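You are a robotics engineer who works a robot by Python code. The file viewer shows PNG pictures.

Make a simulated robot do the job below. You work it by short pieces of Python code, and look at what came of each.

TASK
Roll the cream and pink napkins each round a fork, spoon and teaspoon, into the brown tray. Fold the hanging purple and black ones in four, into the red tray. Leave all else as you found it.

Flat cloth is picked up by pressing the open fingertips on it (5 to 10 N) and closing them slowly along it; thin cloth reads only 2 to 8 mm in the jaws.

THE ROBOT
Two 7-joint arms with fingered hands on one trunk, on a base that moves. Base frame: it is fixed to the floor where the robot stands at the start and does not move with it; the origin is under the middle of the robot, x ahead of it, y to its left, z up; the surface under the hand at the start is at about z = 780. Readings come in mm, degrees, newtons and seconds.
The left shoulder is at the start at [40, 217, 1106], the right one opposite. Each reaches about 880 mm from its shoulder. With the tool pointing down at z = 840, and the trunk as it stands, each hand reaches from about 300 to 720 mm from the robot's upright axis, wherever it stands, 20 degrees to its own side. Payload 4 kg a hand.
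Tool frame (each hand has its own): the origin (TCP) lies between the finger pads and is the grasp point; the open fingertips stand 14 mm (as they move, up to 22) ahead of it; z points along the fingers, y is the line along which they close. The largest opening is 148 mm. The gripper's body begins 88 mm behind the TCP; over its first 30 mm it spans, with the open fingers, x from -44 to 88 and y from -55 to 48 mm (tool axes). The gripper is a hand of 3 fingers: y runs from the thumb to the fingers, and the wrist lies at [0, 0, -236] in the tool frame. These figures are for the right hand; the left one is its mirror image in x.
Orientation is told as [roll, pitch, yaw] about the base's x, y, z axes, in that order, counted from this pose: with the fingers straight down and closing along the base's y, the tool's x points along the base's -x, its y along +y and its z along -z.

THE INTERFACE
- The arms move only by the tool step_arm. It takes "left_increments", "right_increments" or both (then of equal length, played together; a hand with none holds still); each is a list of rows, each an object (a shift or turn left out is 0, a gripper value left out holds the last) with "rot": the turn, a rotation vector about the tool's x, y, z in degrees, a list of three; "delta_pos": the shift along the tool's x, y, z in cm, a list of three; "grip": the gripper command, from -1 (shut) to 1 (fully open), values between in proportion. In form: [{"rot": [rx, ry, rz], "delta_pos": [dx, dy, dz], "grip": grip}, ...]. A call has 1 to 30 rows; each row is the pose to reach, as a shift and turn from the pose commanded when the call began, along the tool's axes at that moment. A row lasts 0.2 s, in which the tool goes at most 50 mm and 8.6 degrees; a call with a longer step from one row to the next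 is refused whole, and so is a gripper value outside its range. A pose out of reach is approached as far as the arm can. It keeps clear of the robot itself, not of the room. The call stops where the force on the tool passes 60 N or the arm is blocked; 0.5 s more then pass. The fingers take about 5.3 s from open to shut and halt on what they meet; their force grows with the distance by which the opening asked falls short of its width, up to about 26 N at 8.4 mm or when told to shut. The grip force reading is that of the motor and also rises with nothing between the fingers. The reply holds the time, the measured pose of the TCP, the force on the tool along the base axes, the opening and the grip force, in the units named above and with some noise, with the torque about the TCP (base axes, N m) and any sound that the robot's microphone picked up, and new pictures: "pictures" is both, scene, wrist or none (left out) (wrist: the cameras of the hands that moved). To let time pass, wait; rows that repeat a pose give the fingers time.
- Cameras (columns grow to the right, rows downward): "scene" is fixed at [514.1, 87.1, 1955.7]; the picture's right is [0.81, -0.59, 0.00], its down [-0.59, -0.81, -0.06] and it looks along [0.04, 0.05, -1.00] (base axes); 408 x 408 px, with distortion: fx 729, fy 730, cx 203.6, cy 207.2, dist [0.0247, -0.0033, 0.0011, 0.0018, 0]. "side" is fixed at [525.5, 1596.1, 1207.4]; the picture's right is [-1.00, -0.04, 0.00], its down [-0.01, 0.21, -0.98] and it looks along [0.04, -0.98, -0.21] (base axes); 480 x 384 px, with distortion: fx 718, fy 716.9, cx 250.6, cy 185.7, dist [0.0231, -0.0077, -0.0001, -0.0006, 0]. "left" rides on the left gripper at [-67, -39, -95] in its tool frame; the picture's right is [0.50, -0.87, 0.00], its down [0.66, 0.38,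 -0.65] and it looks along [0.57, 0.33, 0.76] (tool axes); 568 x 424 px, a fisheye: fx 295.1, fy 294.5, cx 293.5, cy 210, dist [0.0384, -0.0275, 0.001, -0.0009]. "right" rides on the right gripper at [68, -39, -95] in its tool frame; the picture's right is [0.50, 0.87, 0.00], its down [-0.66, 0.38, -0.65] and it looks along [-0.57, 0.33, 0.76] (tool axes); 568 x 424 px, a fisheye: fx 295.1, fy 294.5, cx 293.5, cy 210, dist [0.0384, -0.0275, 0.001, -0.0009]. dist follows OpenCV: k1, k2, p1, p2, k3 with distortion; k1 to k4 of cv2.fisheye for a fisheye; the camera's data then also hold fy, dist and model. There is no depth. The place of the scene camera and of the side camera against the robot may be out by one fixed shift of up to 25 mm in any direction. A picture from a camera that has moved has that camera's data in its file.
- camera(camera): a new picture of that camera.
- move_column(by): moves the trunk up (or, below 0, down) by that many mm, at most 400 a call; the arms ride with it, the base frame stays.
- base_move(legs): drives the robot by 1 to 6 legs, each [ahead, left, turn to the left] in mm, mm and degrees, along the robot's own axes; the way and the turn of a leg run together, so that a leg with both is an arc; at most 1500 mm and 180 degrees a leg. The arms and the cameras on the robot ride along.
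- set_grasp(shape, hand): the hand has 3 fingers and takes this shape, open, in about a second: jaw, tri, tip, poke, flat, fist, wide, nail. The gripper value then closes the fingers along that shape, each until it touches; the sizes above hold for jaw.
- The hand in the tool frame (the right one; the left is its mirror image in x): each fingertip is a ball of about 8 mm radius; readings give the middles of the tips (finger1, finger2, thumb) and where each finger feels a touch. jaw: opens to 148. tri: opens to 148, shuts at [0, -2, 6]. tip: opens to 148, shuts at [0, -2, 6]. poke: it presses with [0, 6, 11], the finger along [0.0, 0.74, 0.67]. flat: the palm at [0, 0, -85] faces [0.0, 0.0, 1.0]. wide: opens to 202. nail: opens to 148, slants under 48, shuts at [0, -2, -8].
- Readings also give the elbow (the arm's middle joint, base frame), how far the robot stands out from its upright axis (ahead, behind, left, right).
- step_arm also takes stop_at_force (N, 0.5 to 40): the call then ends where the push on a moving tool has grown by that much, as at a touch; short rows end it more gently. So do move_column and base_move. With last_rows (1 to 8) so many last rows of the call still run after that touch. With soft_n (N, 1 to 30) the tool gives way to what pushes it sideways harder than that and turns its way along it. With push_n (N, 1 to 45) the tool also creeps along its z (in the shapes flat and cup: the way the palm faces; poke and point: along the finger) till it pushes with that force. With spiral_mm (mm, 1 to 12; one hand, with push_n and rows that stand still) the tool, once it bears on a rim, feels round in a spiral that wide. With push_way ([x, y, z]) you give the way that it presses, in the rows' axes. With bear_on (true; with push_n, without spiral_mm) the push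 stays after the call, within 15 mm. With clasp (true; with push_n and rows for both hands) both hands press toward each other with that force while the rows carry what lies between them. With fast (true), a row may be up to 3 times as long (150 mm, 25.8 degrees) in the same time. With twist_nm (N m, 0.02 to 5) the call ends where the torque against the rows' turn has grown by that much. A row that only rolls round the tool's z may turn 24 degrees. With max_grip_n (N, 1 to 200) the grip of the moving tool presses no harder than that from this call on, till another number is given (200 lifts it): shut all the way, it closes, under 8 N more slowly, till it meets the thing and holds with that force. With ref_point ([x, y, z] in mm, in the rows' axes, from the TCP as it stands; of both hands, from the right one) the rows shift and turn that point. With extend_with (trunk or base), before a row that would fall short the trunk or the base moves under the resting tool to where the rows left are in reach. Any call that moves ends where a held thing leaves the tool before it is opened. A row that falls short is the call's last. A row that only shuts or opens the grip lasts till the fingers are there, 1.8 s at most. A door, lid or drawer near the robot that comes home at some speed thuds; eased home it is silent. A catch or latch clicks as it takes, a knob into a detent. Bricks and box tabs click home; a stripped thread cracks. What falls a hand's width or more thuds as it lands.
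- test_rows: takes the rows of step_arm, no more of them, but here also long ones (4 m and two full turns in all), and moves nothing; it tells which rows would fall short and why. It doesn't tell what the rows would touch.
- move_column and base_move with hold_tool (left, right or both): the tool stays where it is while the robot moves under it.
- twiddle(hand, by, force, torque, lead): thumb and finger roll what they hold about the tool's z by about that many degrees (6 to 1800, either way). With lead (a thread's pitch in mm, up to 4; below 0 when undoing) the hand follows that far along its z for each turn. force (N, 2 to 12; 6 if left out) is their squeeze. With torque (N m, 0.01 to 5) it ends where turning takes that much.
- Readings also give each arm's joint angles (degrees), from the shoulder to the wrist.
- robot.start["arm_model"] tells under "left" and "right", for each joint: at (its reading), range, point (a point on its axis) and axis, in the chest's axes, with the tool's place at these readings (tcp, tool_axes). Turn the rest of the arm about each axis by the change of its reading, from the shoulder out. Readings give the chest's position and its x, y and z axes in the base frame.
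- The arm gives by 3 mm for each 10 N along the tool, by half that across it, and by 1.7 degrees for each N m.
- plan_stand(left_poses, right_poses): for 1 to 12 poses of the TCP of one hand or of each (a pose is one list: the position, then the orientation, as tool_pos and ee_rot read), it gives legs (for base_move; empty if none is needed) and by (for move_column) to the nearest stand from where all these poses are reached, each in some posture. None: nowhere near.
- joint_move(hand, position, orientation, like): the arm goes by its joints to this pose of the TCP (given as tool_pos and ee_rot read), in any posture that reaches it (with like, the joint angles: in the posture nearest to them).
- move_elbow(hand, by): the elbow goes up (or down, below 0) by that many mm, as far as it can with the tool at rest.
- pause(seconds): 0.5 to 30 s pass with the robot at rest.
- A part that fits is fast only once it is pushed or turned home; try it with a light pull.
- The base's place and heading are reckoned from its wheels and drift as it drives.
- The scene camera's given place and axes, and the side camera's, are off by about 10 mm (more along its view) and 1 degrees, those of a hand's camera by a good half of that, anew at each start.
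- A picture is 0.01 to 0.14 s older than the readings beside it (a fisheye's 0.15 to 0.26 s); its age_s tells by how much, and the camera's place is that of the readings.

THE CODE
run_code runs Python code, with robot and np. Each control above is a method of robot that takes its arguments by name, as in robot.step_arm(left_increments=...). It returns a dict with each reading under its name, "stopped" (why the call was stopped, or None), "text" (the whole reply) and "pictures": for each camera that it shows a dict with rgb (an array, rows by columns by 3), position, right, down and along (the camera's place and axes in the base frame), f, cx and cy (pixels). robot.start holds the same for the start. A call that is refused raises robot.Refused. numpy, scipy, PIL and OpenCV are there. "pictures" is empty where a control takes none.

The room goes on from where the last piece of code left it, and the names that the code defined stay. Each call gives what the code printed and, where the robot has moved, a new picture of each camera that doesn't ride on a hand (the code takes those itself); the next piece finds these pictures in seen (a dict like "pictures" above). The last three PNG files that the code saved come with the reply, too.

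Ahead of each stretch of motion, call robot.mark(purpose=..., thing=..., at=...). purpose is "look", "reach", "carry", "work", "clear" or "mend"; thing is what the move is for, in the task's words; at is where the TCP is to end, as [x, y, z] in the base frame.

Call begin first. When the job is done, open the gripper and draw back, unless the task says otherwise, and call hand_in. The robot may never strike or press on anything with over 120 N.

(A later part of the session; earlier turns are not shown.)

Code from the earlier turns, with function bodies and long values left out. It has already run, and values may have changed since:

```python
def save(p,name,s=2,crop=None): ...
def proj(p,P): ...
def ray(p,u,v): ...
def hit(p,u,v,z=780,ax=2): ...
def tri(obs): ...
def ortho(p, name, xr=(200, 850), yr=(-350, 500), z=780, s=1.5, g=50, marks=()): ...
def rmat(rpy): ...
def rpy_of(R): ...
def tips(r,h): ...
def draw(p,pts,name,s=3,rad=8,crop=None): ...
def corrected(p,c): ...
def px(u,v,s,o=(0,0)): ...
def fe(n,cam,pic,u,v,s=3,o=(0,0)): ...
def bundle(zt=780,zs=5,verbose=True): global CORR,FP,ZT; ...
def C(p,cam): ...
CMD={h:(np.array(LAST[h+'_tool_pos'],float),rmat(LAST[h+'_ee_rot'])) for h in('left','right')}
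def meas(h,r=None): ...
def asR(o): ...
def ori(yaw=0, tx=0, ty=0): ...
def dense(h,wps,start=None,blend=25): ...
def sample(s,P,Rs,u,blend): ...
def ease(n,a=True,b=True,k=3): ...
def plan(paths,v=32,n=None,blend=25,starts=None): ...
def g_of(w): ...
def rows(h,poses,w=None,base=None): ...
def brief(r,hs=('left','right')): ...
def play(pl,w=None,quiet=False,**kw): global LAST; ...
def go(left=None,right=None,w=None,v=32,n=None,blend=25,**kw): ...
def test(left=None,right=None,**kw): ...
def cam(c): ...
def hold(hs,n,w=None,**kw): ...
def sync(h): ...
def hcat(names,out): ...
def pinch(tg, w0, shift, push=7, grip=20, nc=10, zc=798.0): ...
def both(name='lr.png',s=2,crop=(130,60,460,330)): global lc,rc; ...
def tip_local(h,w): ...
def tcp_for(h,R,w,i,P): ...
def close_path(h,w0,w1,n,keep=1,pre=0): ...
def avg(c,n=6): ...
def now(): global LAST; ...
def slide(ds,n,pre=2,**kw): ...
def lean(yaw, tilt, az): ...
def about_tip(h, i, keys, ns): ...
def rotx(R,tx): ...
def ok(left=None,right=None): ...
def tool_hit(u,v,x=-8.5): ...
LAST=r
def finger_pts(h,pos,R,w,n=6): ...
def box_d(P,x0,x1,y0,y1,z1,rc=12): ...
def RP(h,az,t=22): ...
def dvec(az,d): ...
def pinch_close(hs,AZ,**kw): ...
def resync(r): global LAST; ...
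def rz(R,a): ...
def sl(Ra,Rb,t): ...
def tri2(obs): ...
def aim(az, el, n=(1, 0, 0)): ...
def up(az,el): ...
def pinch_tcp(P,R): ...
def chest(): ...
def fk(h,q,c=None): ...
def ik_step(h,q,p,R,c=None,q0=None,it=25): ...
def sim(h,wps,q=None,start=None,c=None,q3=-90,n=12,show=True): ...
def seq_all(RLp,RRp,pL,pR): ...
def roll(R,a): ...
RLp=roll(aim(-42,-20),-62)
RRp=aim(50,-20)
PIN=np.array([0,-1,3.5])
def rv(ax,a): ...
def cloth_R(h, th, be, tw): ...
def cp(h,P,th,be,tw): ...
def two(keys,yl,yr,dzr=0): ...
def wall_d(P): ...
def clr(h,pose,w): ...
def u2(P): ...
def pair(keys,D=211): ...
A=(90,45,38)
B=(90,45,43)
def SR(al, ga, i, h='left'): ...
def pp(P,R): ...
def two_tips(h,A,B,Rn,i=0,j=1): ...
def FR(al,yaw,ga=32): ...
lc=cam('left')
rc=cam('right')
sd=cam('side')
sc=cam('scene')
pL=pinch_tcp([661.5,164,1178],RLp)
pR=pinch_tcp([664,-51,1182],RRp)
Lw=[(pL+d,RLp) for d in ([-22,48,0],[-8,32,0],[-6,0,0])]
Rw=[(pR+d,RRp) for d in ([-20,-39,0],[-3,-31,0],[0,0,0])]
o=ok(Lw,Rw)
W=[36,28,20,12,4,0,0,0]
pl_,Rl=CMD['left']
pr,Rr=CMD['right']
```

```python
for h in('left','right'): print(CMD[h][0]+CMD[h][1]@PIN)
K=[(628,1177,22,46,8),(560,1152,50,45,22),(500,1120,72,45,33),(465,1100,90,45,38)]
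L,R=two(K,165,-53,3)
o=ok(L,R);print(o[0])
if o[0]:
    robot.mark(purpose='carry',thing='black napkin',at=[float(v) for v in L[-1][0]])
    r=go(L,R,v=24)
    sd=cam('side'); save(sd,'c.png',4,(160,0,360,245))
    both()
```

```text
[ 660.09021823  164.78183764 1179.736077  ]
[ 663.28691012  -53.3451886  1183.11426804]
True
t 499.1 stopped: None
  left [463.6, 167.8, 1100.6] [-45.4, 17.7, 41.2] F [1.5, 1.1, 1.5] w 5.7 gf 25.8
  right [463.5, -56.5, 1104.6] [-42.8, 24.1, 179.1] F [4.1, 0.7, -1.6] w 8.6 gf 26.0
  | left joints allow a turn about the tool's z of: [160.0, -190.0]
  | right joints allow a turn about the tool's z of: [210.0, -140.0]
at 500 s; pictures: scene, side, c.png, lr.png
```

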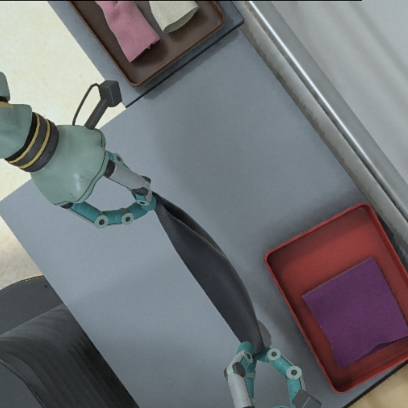

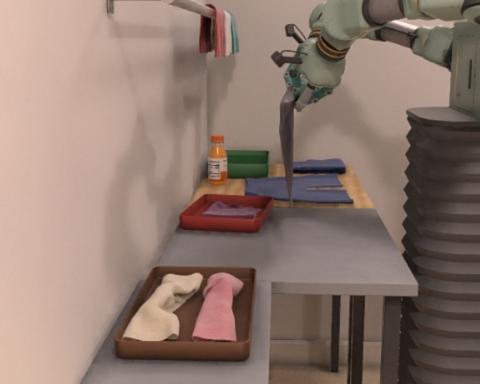

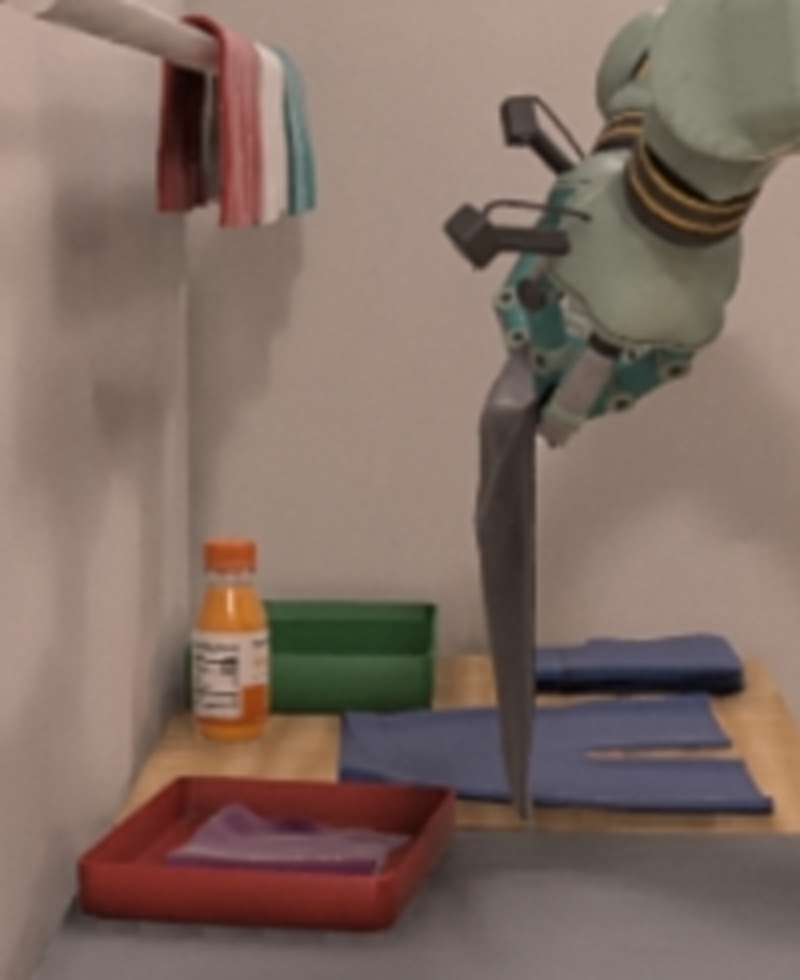

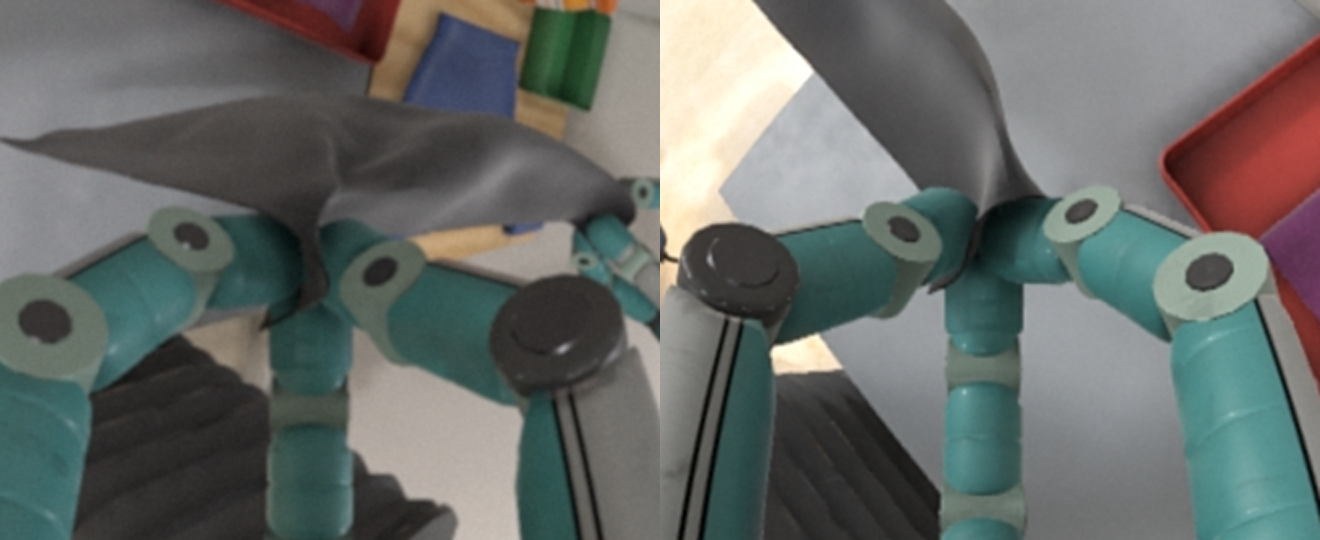

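```python
sd=cam('side');lc=cam('left');rc=cam('right');sc=cam('scene')
save(lc,'a.png',2);save(rc,'b.png',2);save(sd,'c.png',8,(260,80,330,215))
for P in ([475,180,872],[475,-68,872]):
    print([np.round(proj(c,np.array(P,float)),0) for c in (lc,rc,sd,sc)])
```

```text
[array([102., 109.]), array([248.,  93.]), array([294., 212.]), array([156., 197.])]
[array([280., 115.]), array([372., 216.]), array([292., 187.]), array([254., 331.])]
at 502 s; pictures: a.png, b.png, c.png
```

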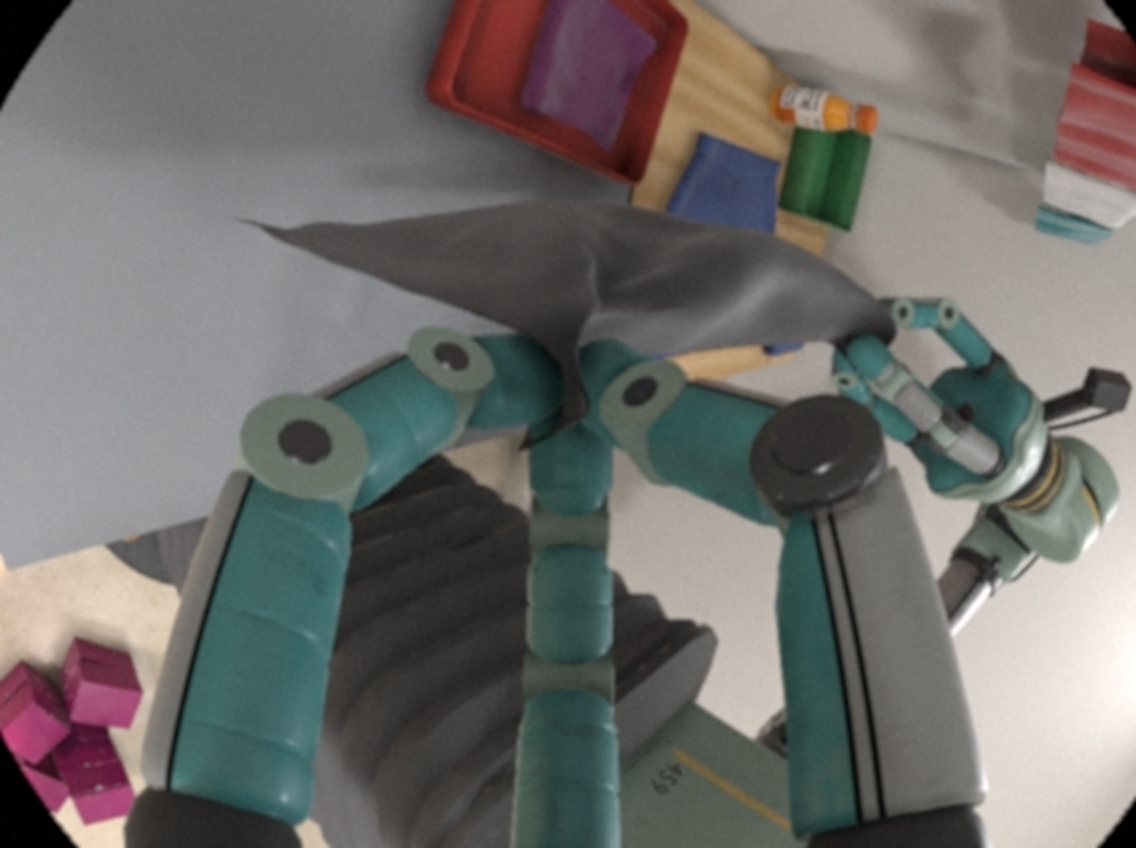

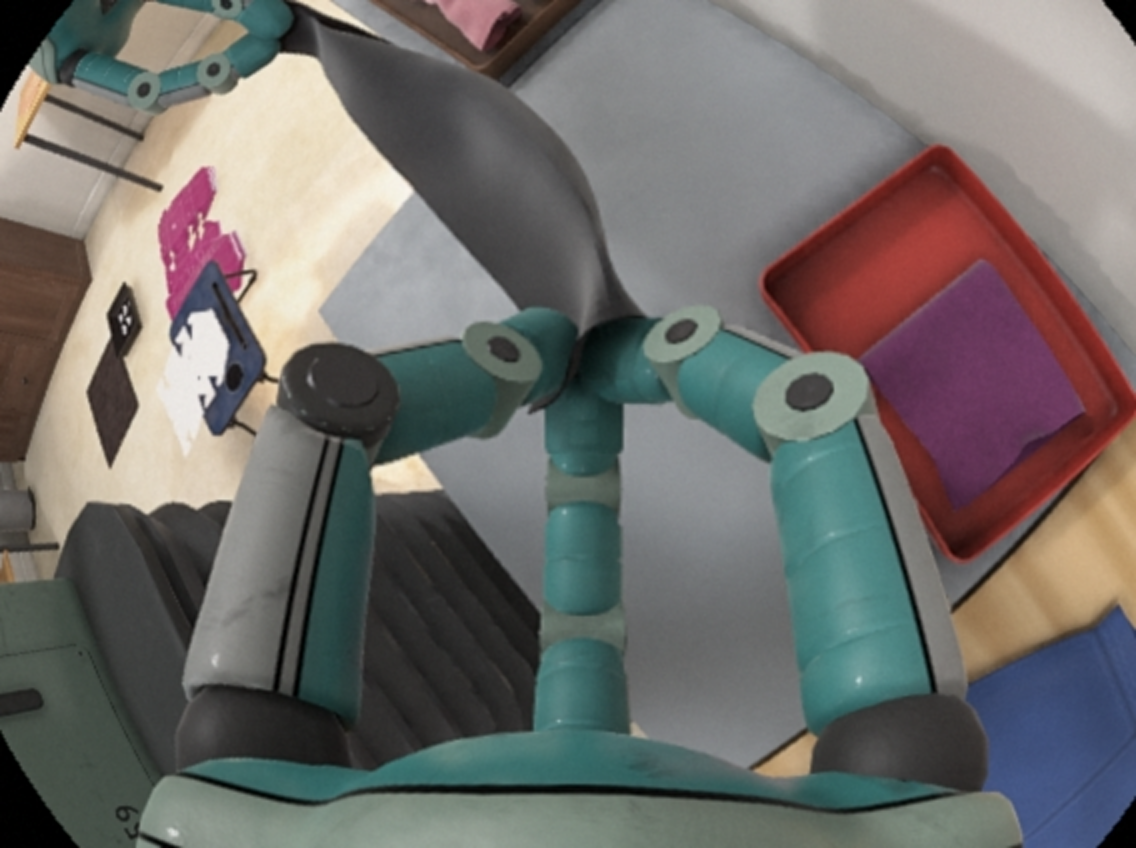

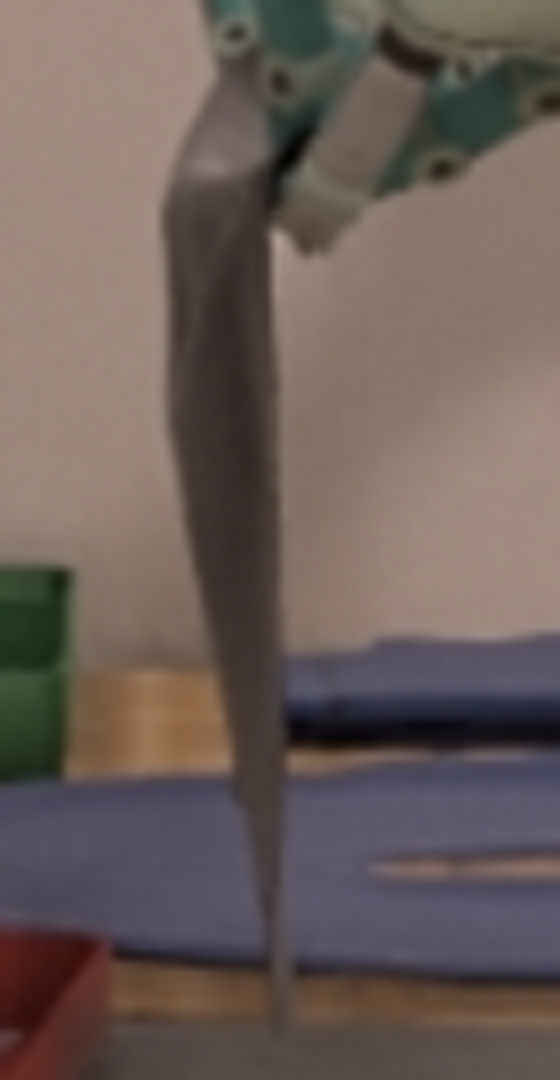

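```python
print('hem L',tri2([(lc,px(238,219,2)),(sd,px(282,1030,8,(260,80)))]))
for y in (-60,-70,-80):
    d=ray(sd,*px(238,800,8,(260,80)));print((sd['position']+d*(y-sd['position'][1])/d[1]).round(0))
# tray corners now
for uv in [(940,145),(760,282),(958,563)]: print(hit(rc,*px(*uv,2),816).round(0))
ortho(sc,'b.png',(500,760),(-270,40),816,4,g=10)
```

```text
hem L (array([474.17124165, 163.94094993, 875.90086745]), [0.7, 0.7])
[482. -60. 892.]
[482. -70. 891.]
[481. -80. 889.]
[733. -21. 816.]
[556.   4. 816.]
[ 521. -231.  816.]
at 502 s; pictures: b.png
```

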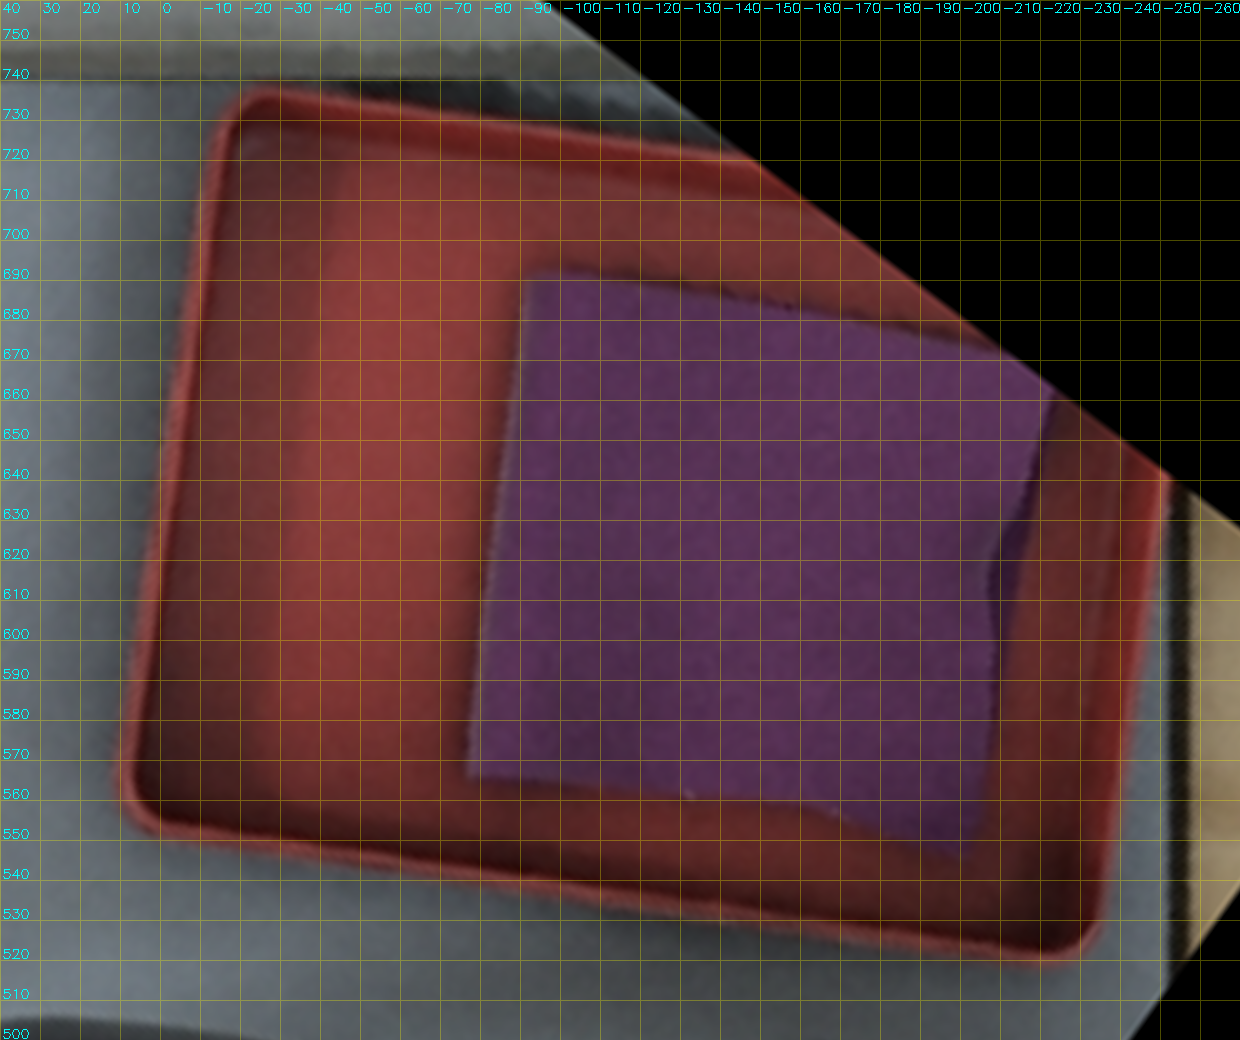

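```python
PHI=-8.2;RT=rv([0,0,1],PHI);C0=np.array([552,2,0.]);C1=np.array([552.5,10.3,0])
def T(P): return C1+RT@(np.array(P,float)-C0)
def Ti(P): return C0+(np.array(P,float)-C1)@RT
if 'wall_d0' not in globals(): wall_d0=wall_d
def wall_d(P): return wall_d0(Ti(P))
def cpT(h,P,a,yaw=None):
    Rm=rv([0,0,1],(PHI if h=='right' else 0) if yaw is None else yaw)@cloth_R(h,*a);return (T(P)-Rm@PIN,Rm)
def pairT(keys,D=217):
    L=[];R=[]
    for (pl,al),(xr,zr,ar) in keys:
        yr=pl[1]-np.sqrt(D**2-(pl[0]-xr)**2-(pl[2]-zr)**2)
        L.append(cpT('left',pl,al));R.append(cpT('right',[xr,yr,zr],ar))
    return L,R
L1,R1=pairT([(((470,60,1052),A),(478,1042,A)),(((500,14,1021),A),(499,1008,A))])
L2,R2=pairT([(((522,14,1012),A),(520,999,A)),(((566,14,987),A),(565,972,A)),(((611,14,961),A),(610,940,A)),(((656,14,944),B),(655,916,A)),(((692,14,938),B),(690,904,A))])
print([p[0].round(0) for p in L1+L2],[p[0].round(0) for p in R1+R2])
o=ok(L1+L2,R1+R2);print(o[0])
if o[0]:
    robot.mark(purpose='carry',thing='black napkin',at=[float(v) for v in L1[-1][0]])
    r=go(L1,R1,v=24)
    sd=cam('side'); save(sd,'c.png',5,(160,70,330,245))
    lc=cam('left');save(lc,'a.png',2)
```

```text
[array([ 478.,   82., 1054.]), array([ 501.,   32., 1023.]), array([ 523.,   29., 1014.]), array([566.,  23., 989.]), array([611.,  17., 963.]), array([655.,  10., 946.]), array([691.,   5., 940.])] [array([ 455., -139., 1044.]), array([ 470., -188., 1010.]), array([ 490., -191., 1001.]), array([ 535., -197.,  974.]), array([ 580., -203.,  942.]), array([ 624., -208.,  918.]), array([ 659., -213.,  906.])]
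True
t 505.5 stopped: None
  left [501.9, 33.0, 1022.0] [-45.4, 17.7, 41.2] F [1.0, 1.1, 1.4] w 5.7 gf 26.4
  right [469.0, -187.6, 1009.8] [-42.9, 24.0, 170.5] F [4.0, 1.5, -1.8] w 8.6 gf 26.7
  | left joints allow a turn about the tool's z of: [290.0, -150.0]
  | right joints allow a turn about the tool's z of: [220.0, -130.0]
at 506 s; pictures: scene, side, c.png, a.png
```

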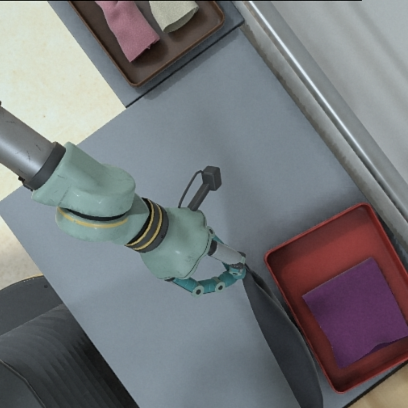

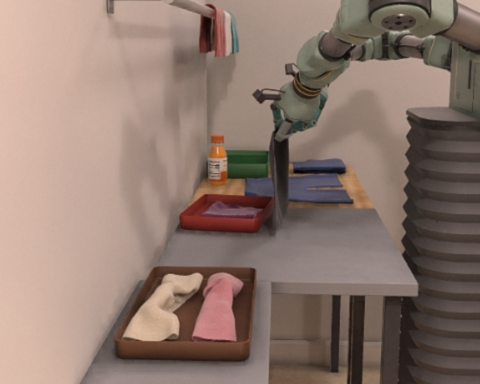

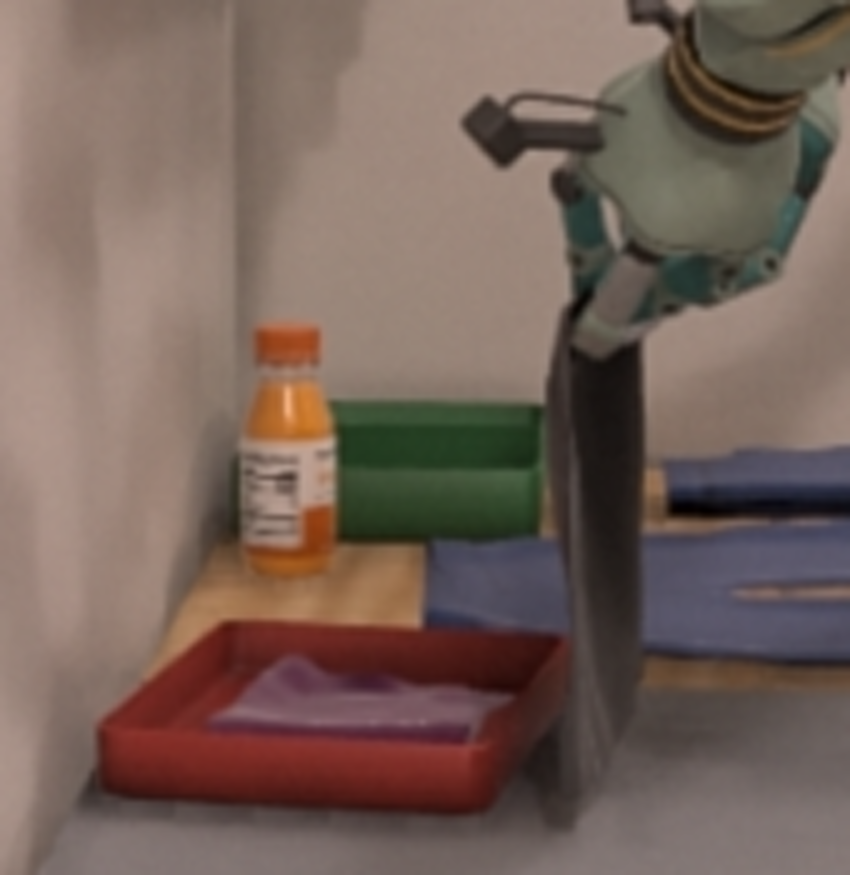

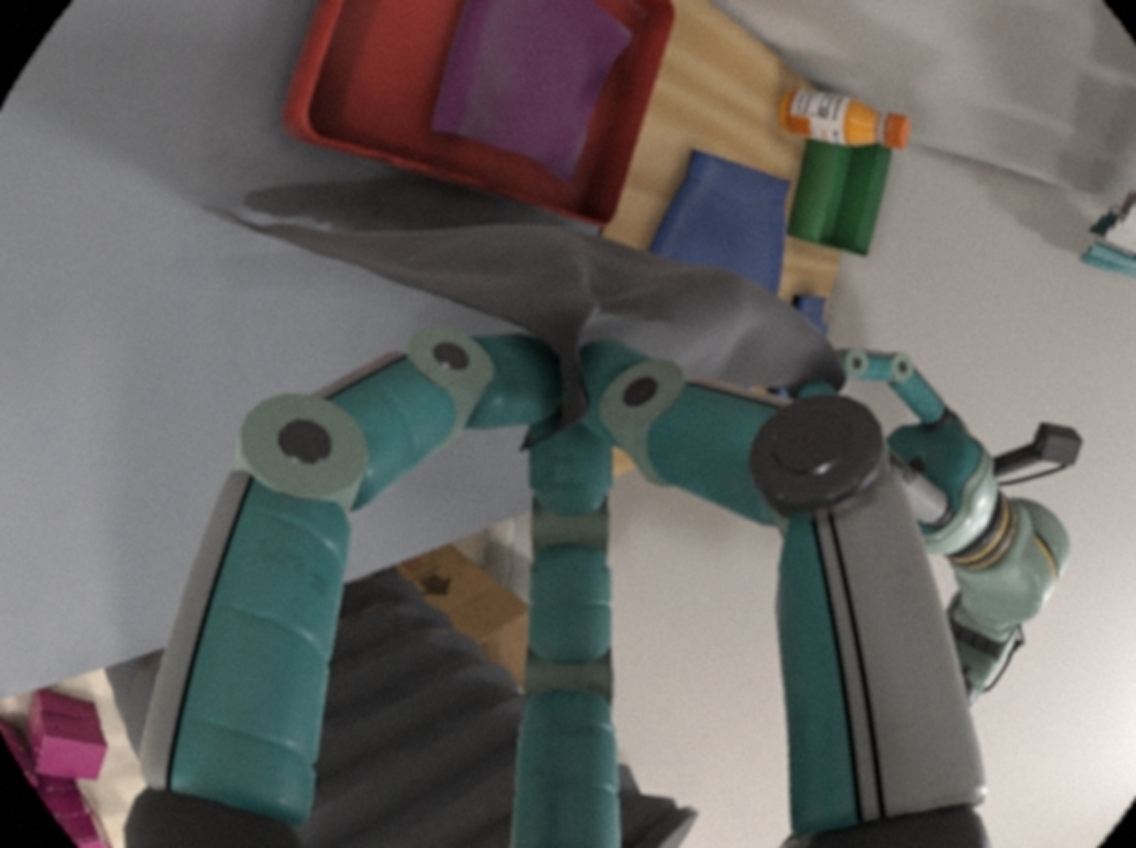

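```python
print('hem L in tray frame',Ti(hit(lc,*px(205,208,2),796)).round(0))
robot.mark(purpose='work',thing='black napkin',at=[float(v) for v in L2[-1][0]])
r=go(L2,R2,v=18)
sd=cam('side'); save(sd,'c.png',6,(160,90,310,245))
sc=cam('scene'); ortho(sc,'b.png',(500,760),(-270,70),800,3,g=20)
rc=cam('right');save(rc,'a.png',2)
```

```text
hem L in tray frame [513.  32. 796.]
t 509.8 stopped: None
  left [690.8, 5.0, 937.7] [-47.7, 15.4, 43.9] F [0.9, 0.9, 1.8] w 5.7 gf 26.4
  right [658.4, -212.8, 905.8] [-42.9, 23.9, 170.6] F [3.2, 0.5, -1.2] w 8.6 gf 25.6
  | left joints allow a turn about the tool's z of: [150.0, -250.0]
  | right joints allow a turn about the tool's z of: [310.0, -80.0]
at 511 s; pictures: scene, side, c.png, b.png, a.png
```

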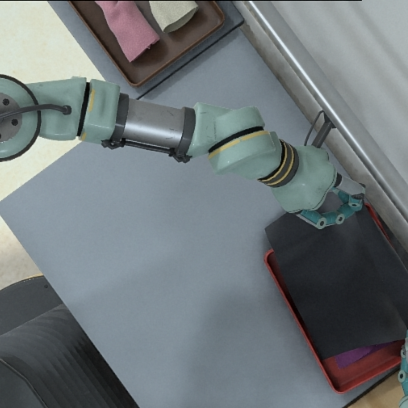

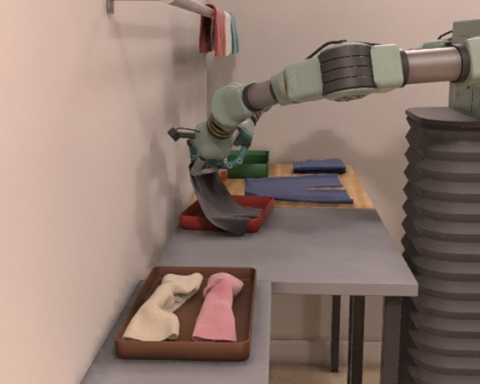

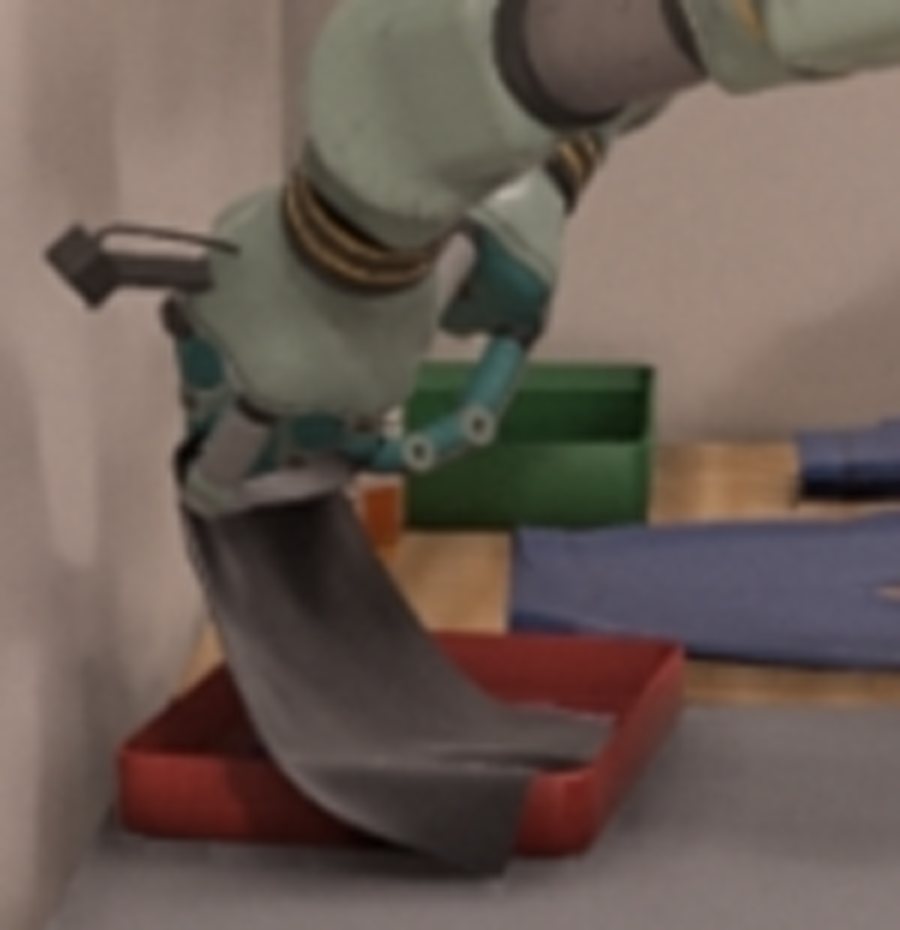

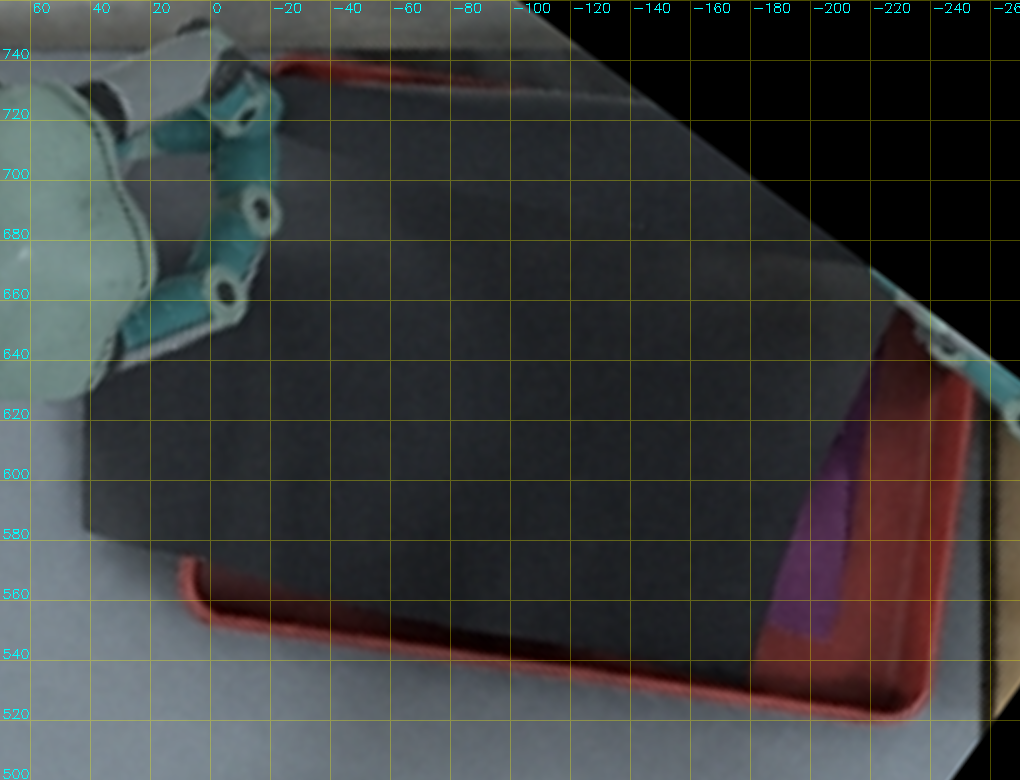

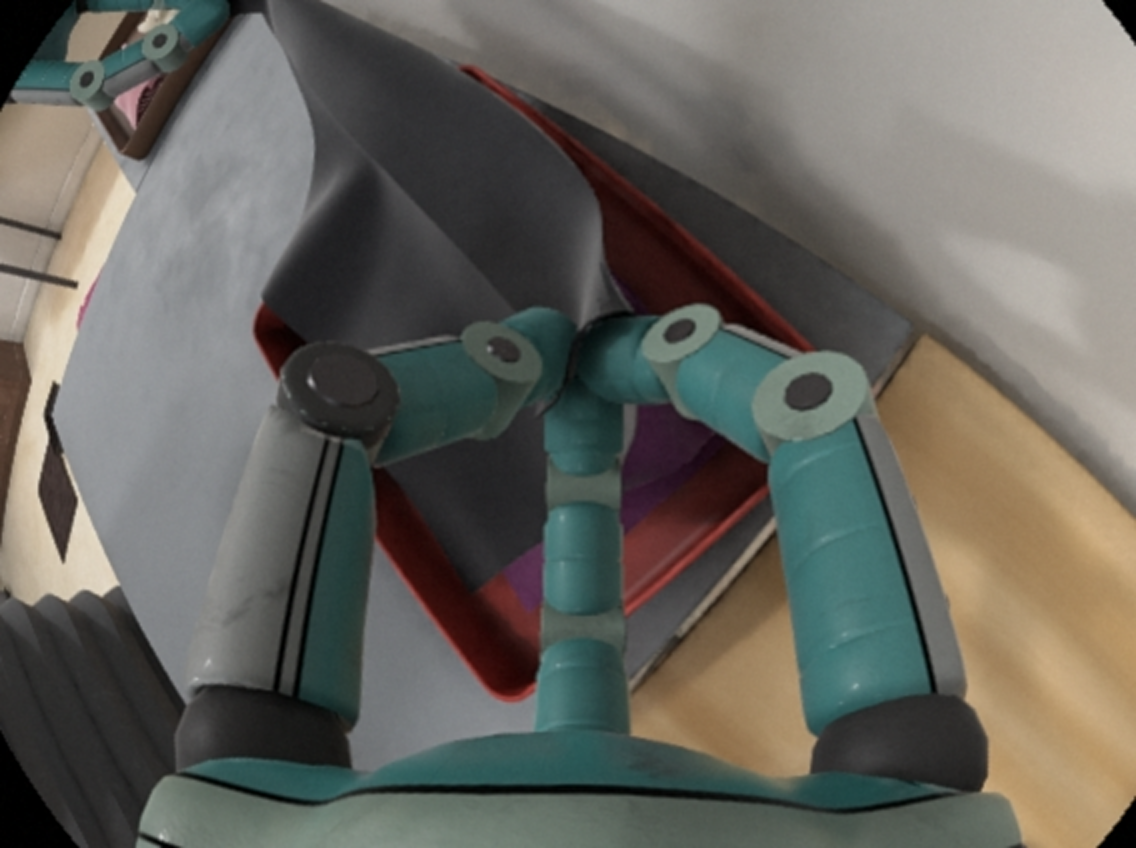

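```python
L,R=pairT([(((694,6,941),B),(697,909,A)),(((697,-4,944),B),(704,914,A))])
print([p[0].round(0) for p in L+R])
o=ok(L,R);print(o[0])
robot.mark(purpose='work',thing='black napkin',at=[float(v) for v in L[-1][0]])
r=go(L,R,v=9)
def orthoT(p,name,z,s=3,ur=(520,760),vr=(-270,70)):
    # as ortho, in the tray's own frame
    q=dict(p);q['position']=Ti(p['position'])
    for k in('right','down','along'): q[k]=np.array(p[k])@RT
    ortho(q,name,ur,vr,z,s,g=20)
sd=cam('side'); save(sd,'c.png',6,(160,90,310,245))
sc=cam('scene'); orthoT(sc,'b.png',800)
rc=cam('right');save(rc,'a.png',2)
```

```text
[array([692.,  -3., 943.]), array([693., -14., 946.]), array([ 665., -222.,  911.]), array([ 670., -233.,  916.])]
True
t 513.0 stopped: None
  left [693.5, -13.8, 944.0] [-47.7, 15.4, 44.0] F [1.3, 1.2, 1.6] w 5.7 gf 26.1
  right [670.2, -233.1, 915.4] [-42.9, 23.9, 170.6] F [3.3, 1.5, -2.1] w 8.6 gf 26.3
  | left joints allow a turn about the tool's z of: [160.0, -250.0]
  | right joints allow a turn about the tool's z of: [310.0, -70.0]
at 513 s; pictures: scene, side, c.png, b.png, a.png
```

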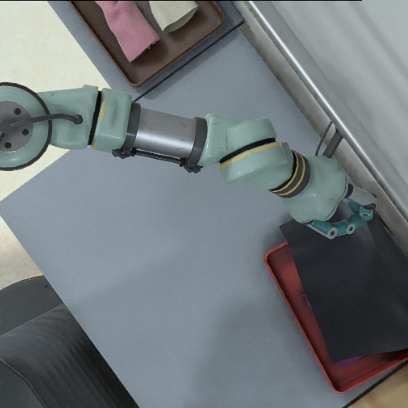

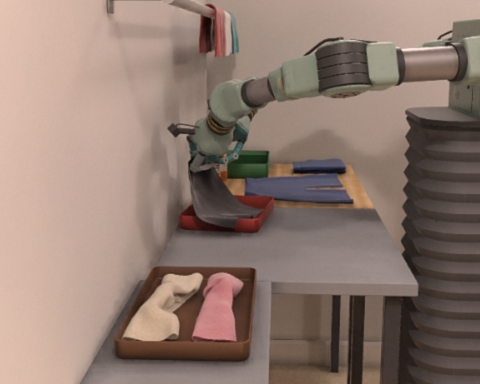

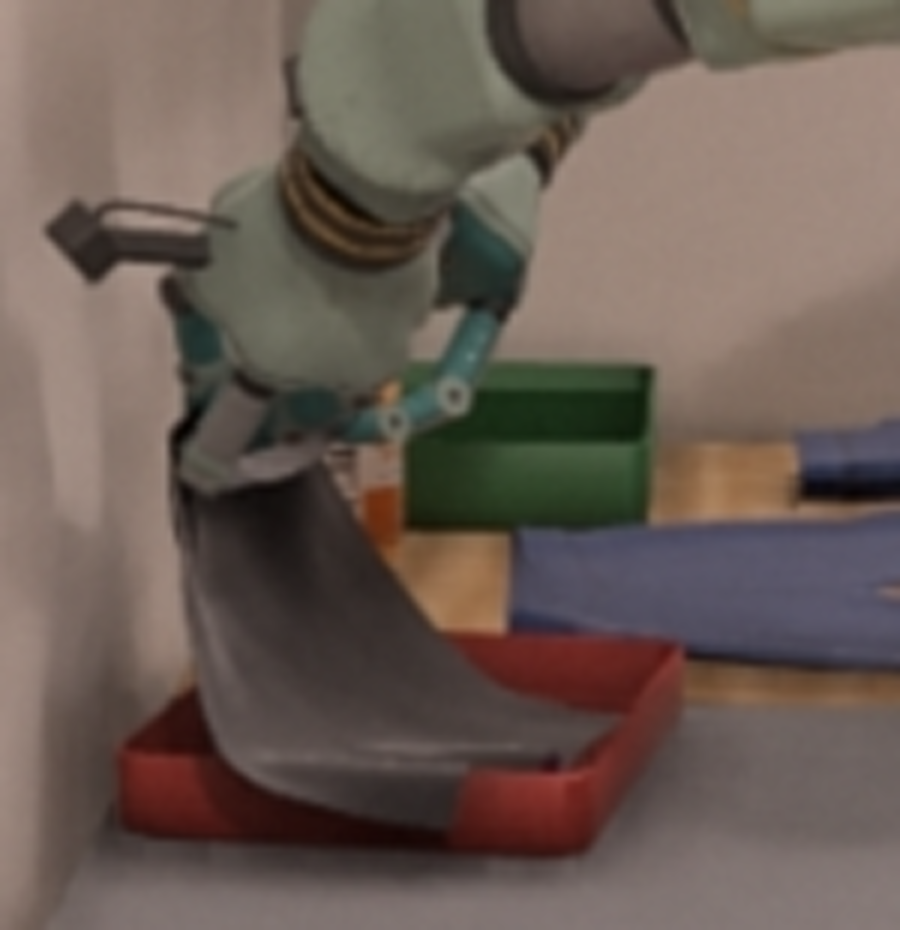

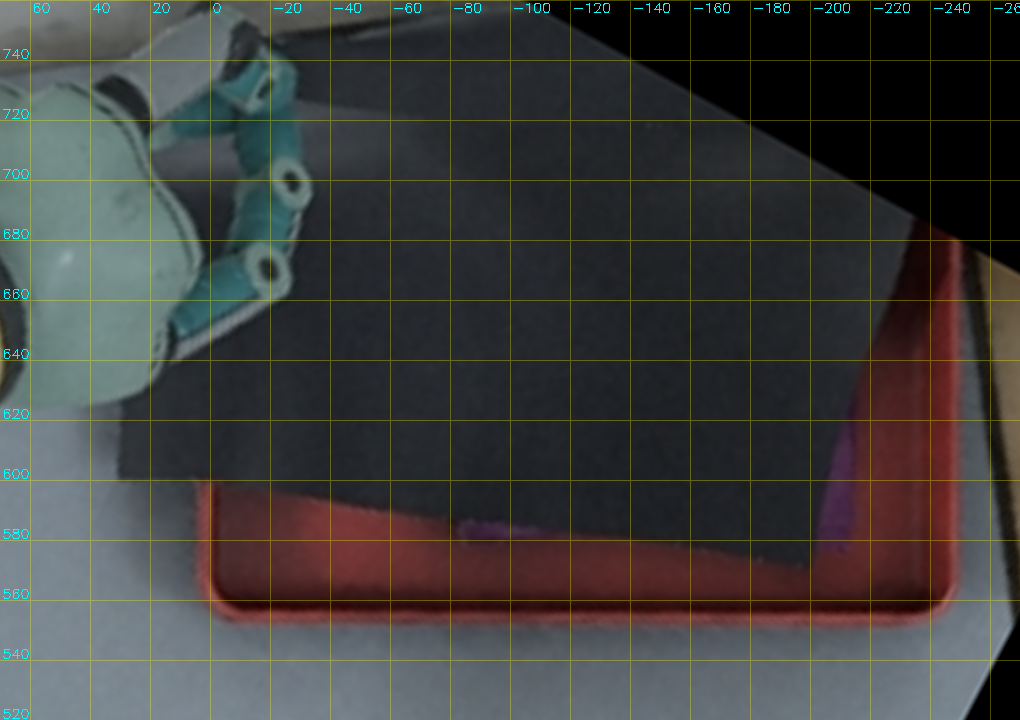

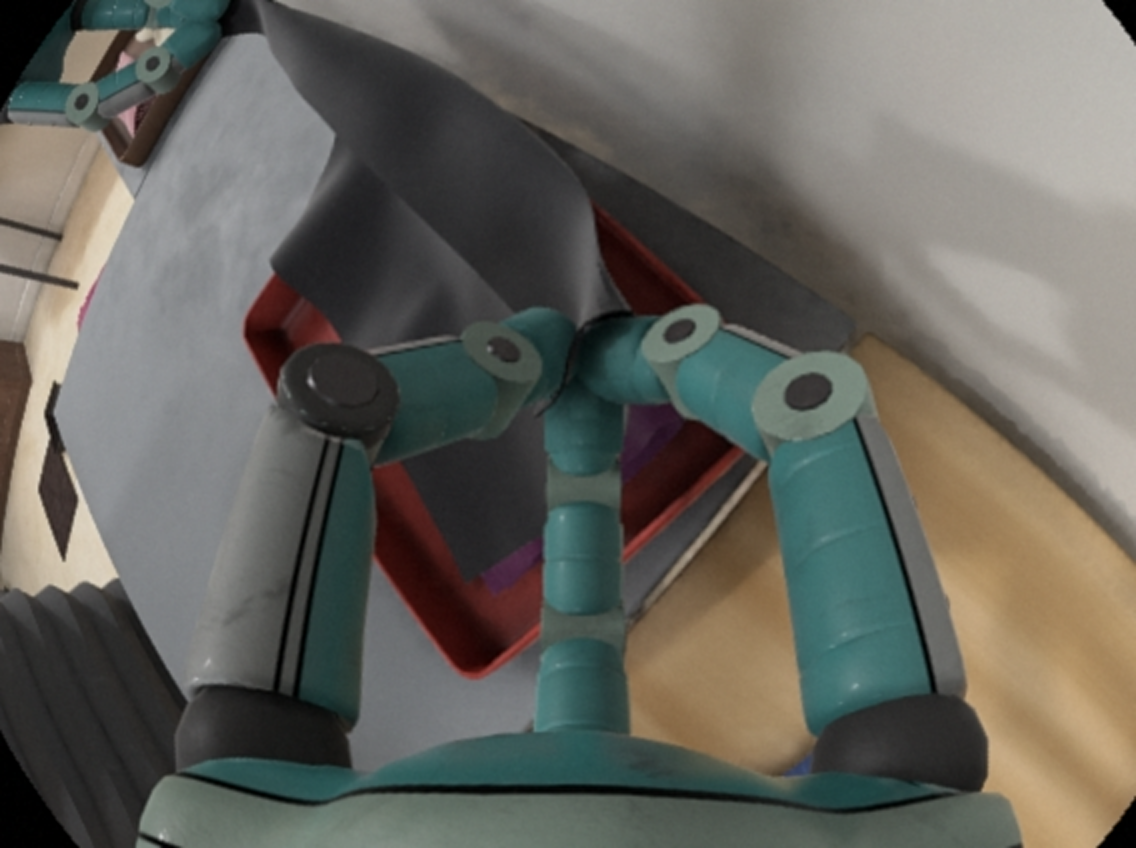

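```python
KL=[((699,2,924),(90,45,44)),((677,7,902),(90,48,38)),((652,12,876),(90,54,30)),((631,15,850),(90,60,24))]
KR=[((696,-209,893),(90,45,38)),((663,-203,872),(90,50,36)),((632,-196,850),(90,60,28)),((610,-191,828),(90,68,20))]
L=[cpT('left',p,a,y) for (p,a),y in zip(KL,(0,-3,-7,-10))];R=[cpT('right',p,a,y) for (p,a),y in zip(KR,(-9,-11,-13,-14))]
print([round(np.linalg.norm(np.array(a[0])-b[0])) for a,b in zip(KL,KR)])
print([clr('left',p,6) for p in L],[clr('right',p,9) for p in R],[(p[0]+p[1]@[-67,-39,-95]).round(0)[0] for p in L])
print(clr('right',cpT('right',(596,-188,814),(90,68,20),-14),24),clr('left',cpT('left',(620,16,836),(90,60,24),-10),24))
o=ok(L,R);print(o[0])
if o[0]:
    robot.mark(purpose='work',thing='black napkin',at=[float(v) for v in L[-1][0]])
    r=go(L,R,v=16,blend=15)
    sd=cam('side'); save(sd,'c.png',6,(160,110,310,245))
    sc=cam('scene'); sc['rgb']=np.clip(sc['rgb']*1.7,0,255).astype(np.uint8);orthoT(sc,'b.png',810)
    both()
```

```text
[213, 213, 211, 208]
[(90.8, 906.5), (69.6, 884.6), (45.9, 859.0), (24.5, 833.6)] [(64.8, 873.6), (48.7, 853.2), (38.0, 833.0), (28.8, 813.0)] [np.float64(727.0), np.float64(723.0), np.float64(719.0), np.float64(711.0)]
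(7.6, 797.0) (11.7, 815.5)
True
t 516.3 stopped: None
  left [632.1, 14.1, 851.4] [-25.8, 16.9, 28.6] F [0.7, 0.6, 0.9] w 5.7 gf 26.5
  right [582.4, -191.3, 830.8] [-21.3, 6.0, -179.2] F [1.7, -0.1, -0.2] w 8.6 gf 25.6
  | left joints allow a turn about the tool's z of: [120.0, -240.0]
  | right joints allow a turn about the tool's z of: [260.0, -90.0]
at 518 s; pictures: scene, side, c.png, b.png, lr.png
```

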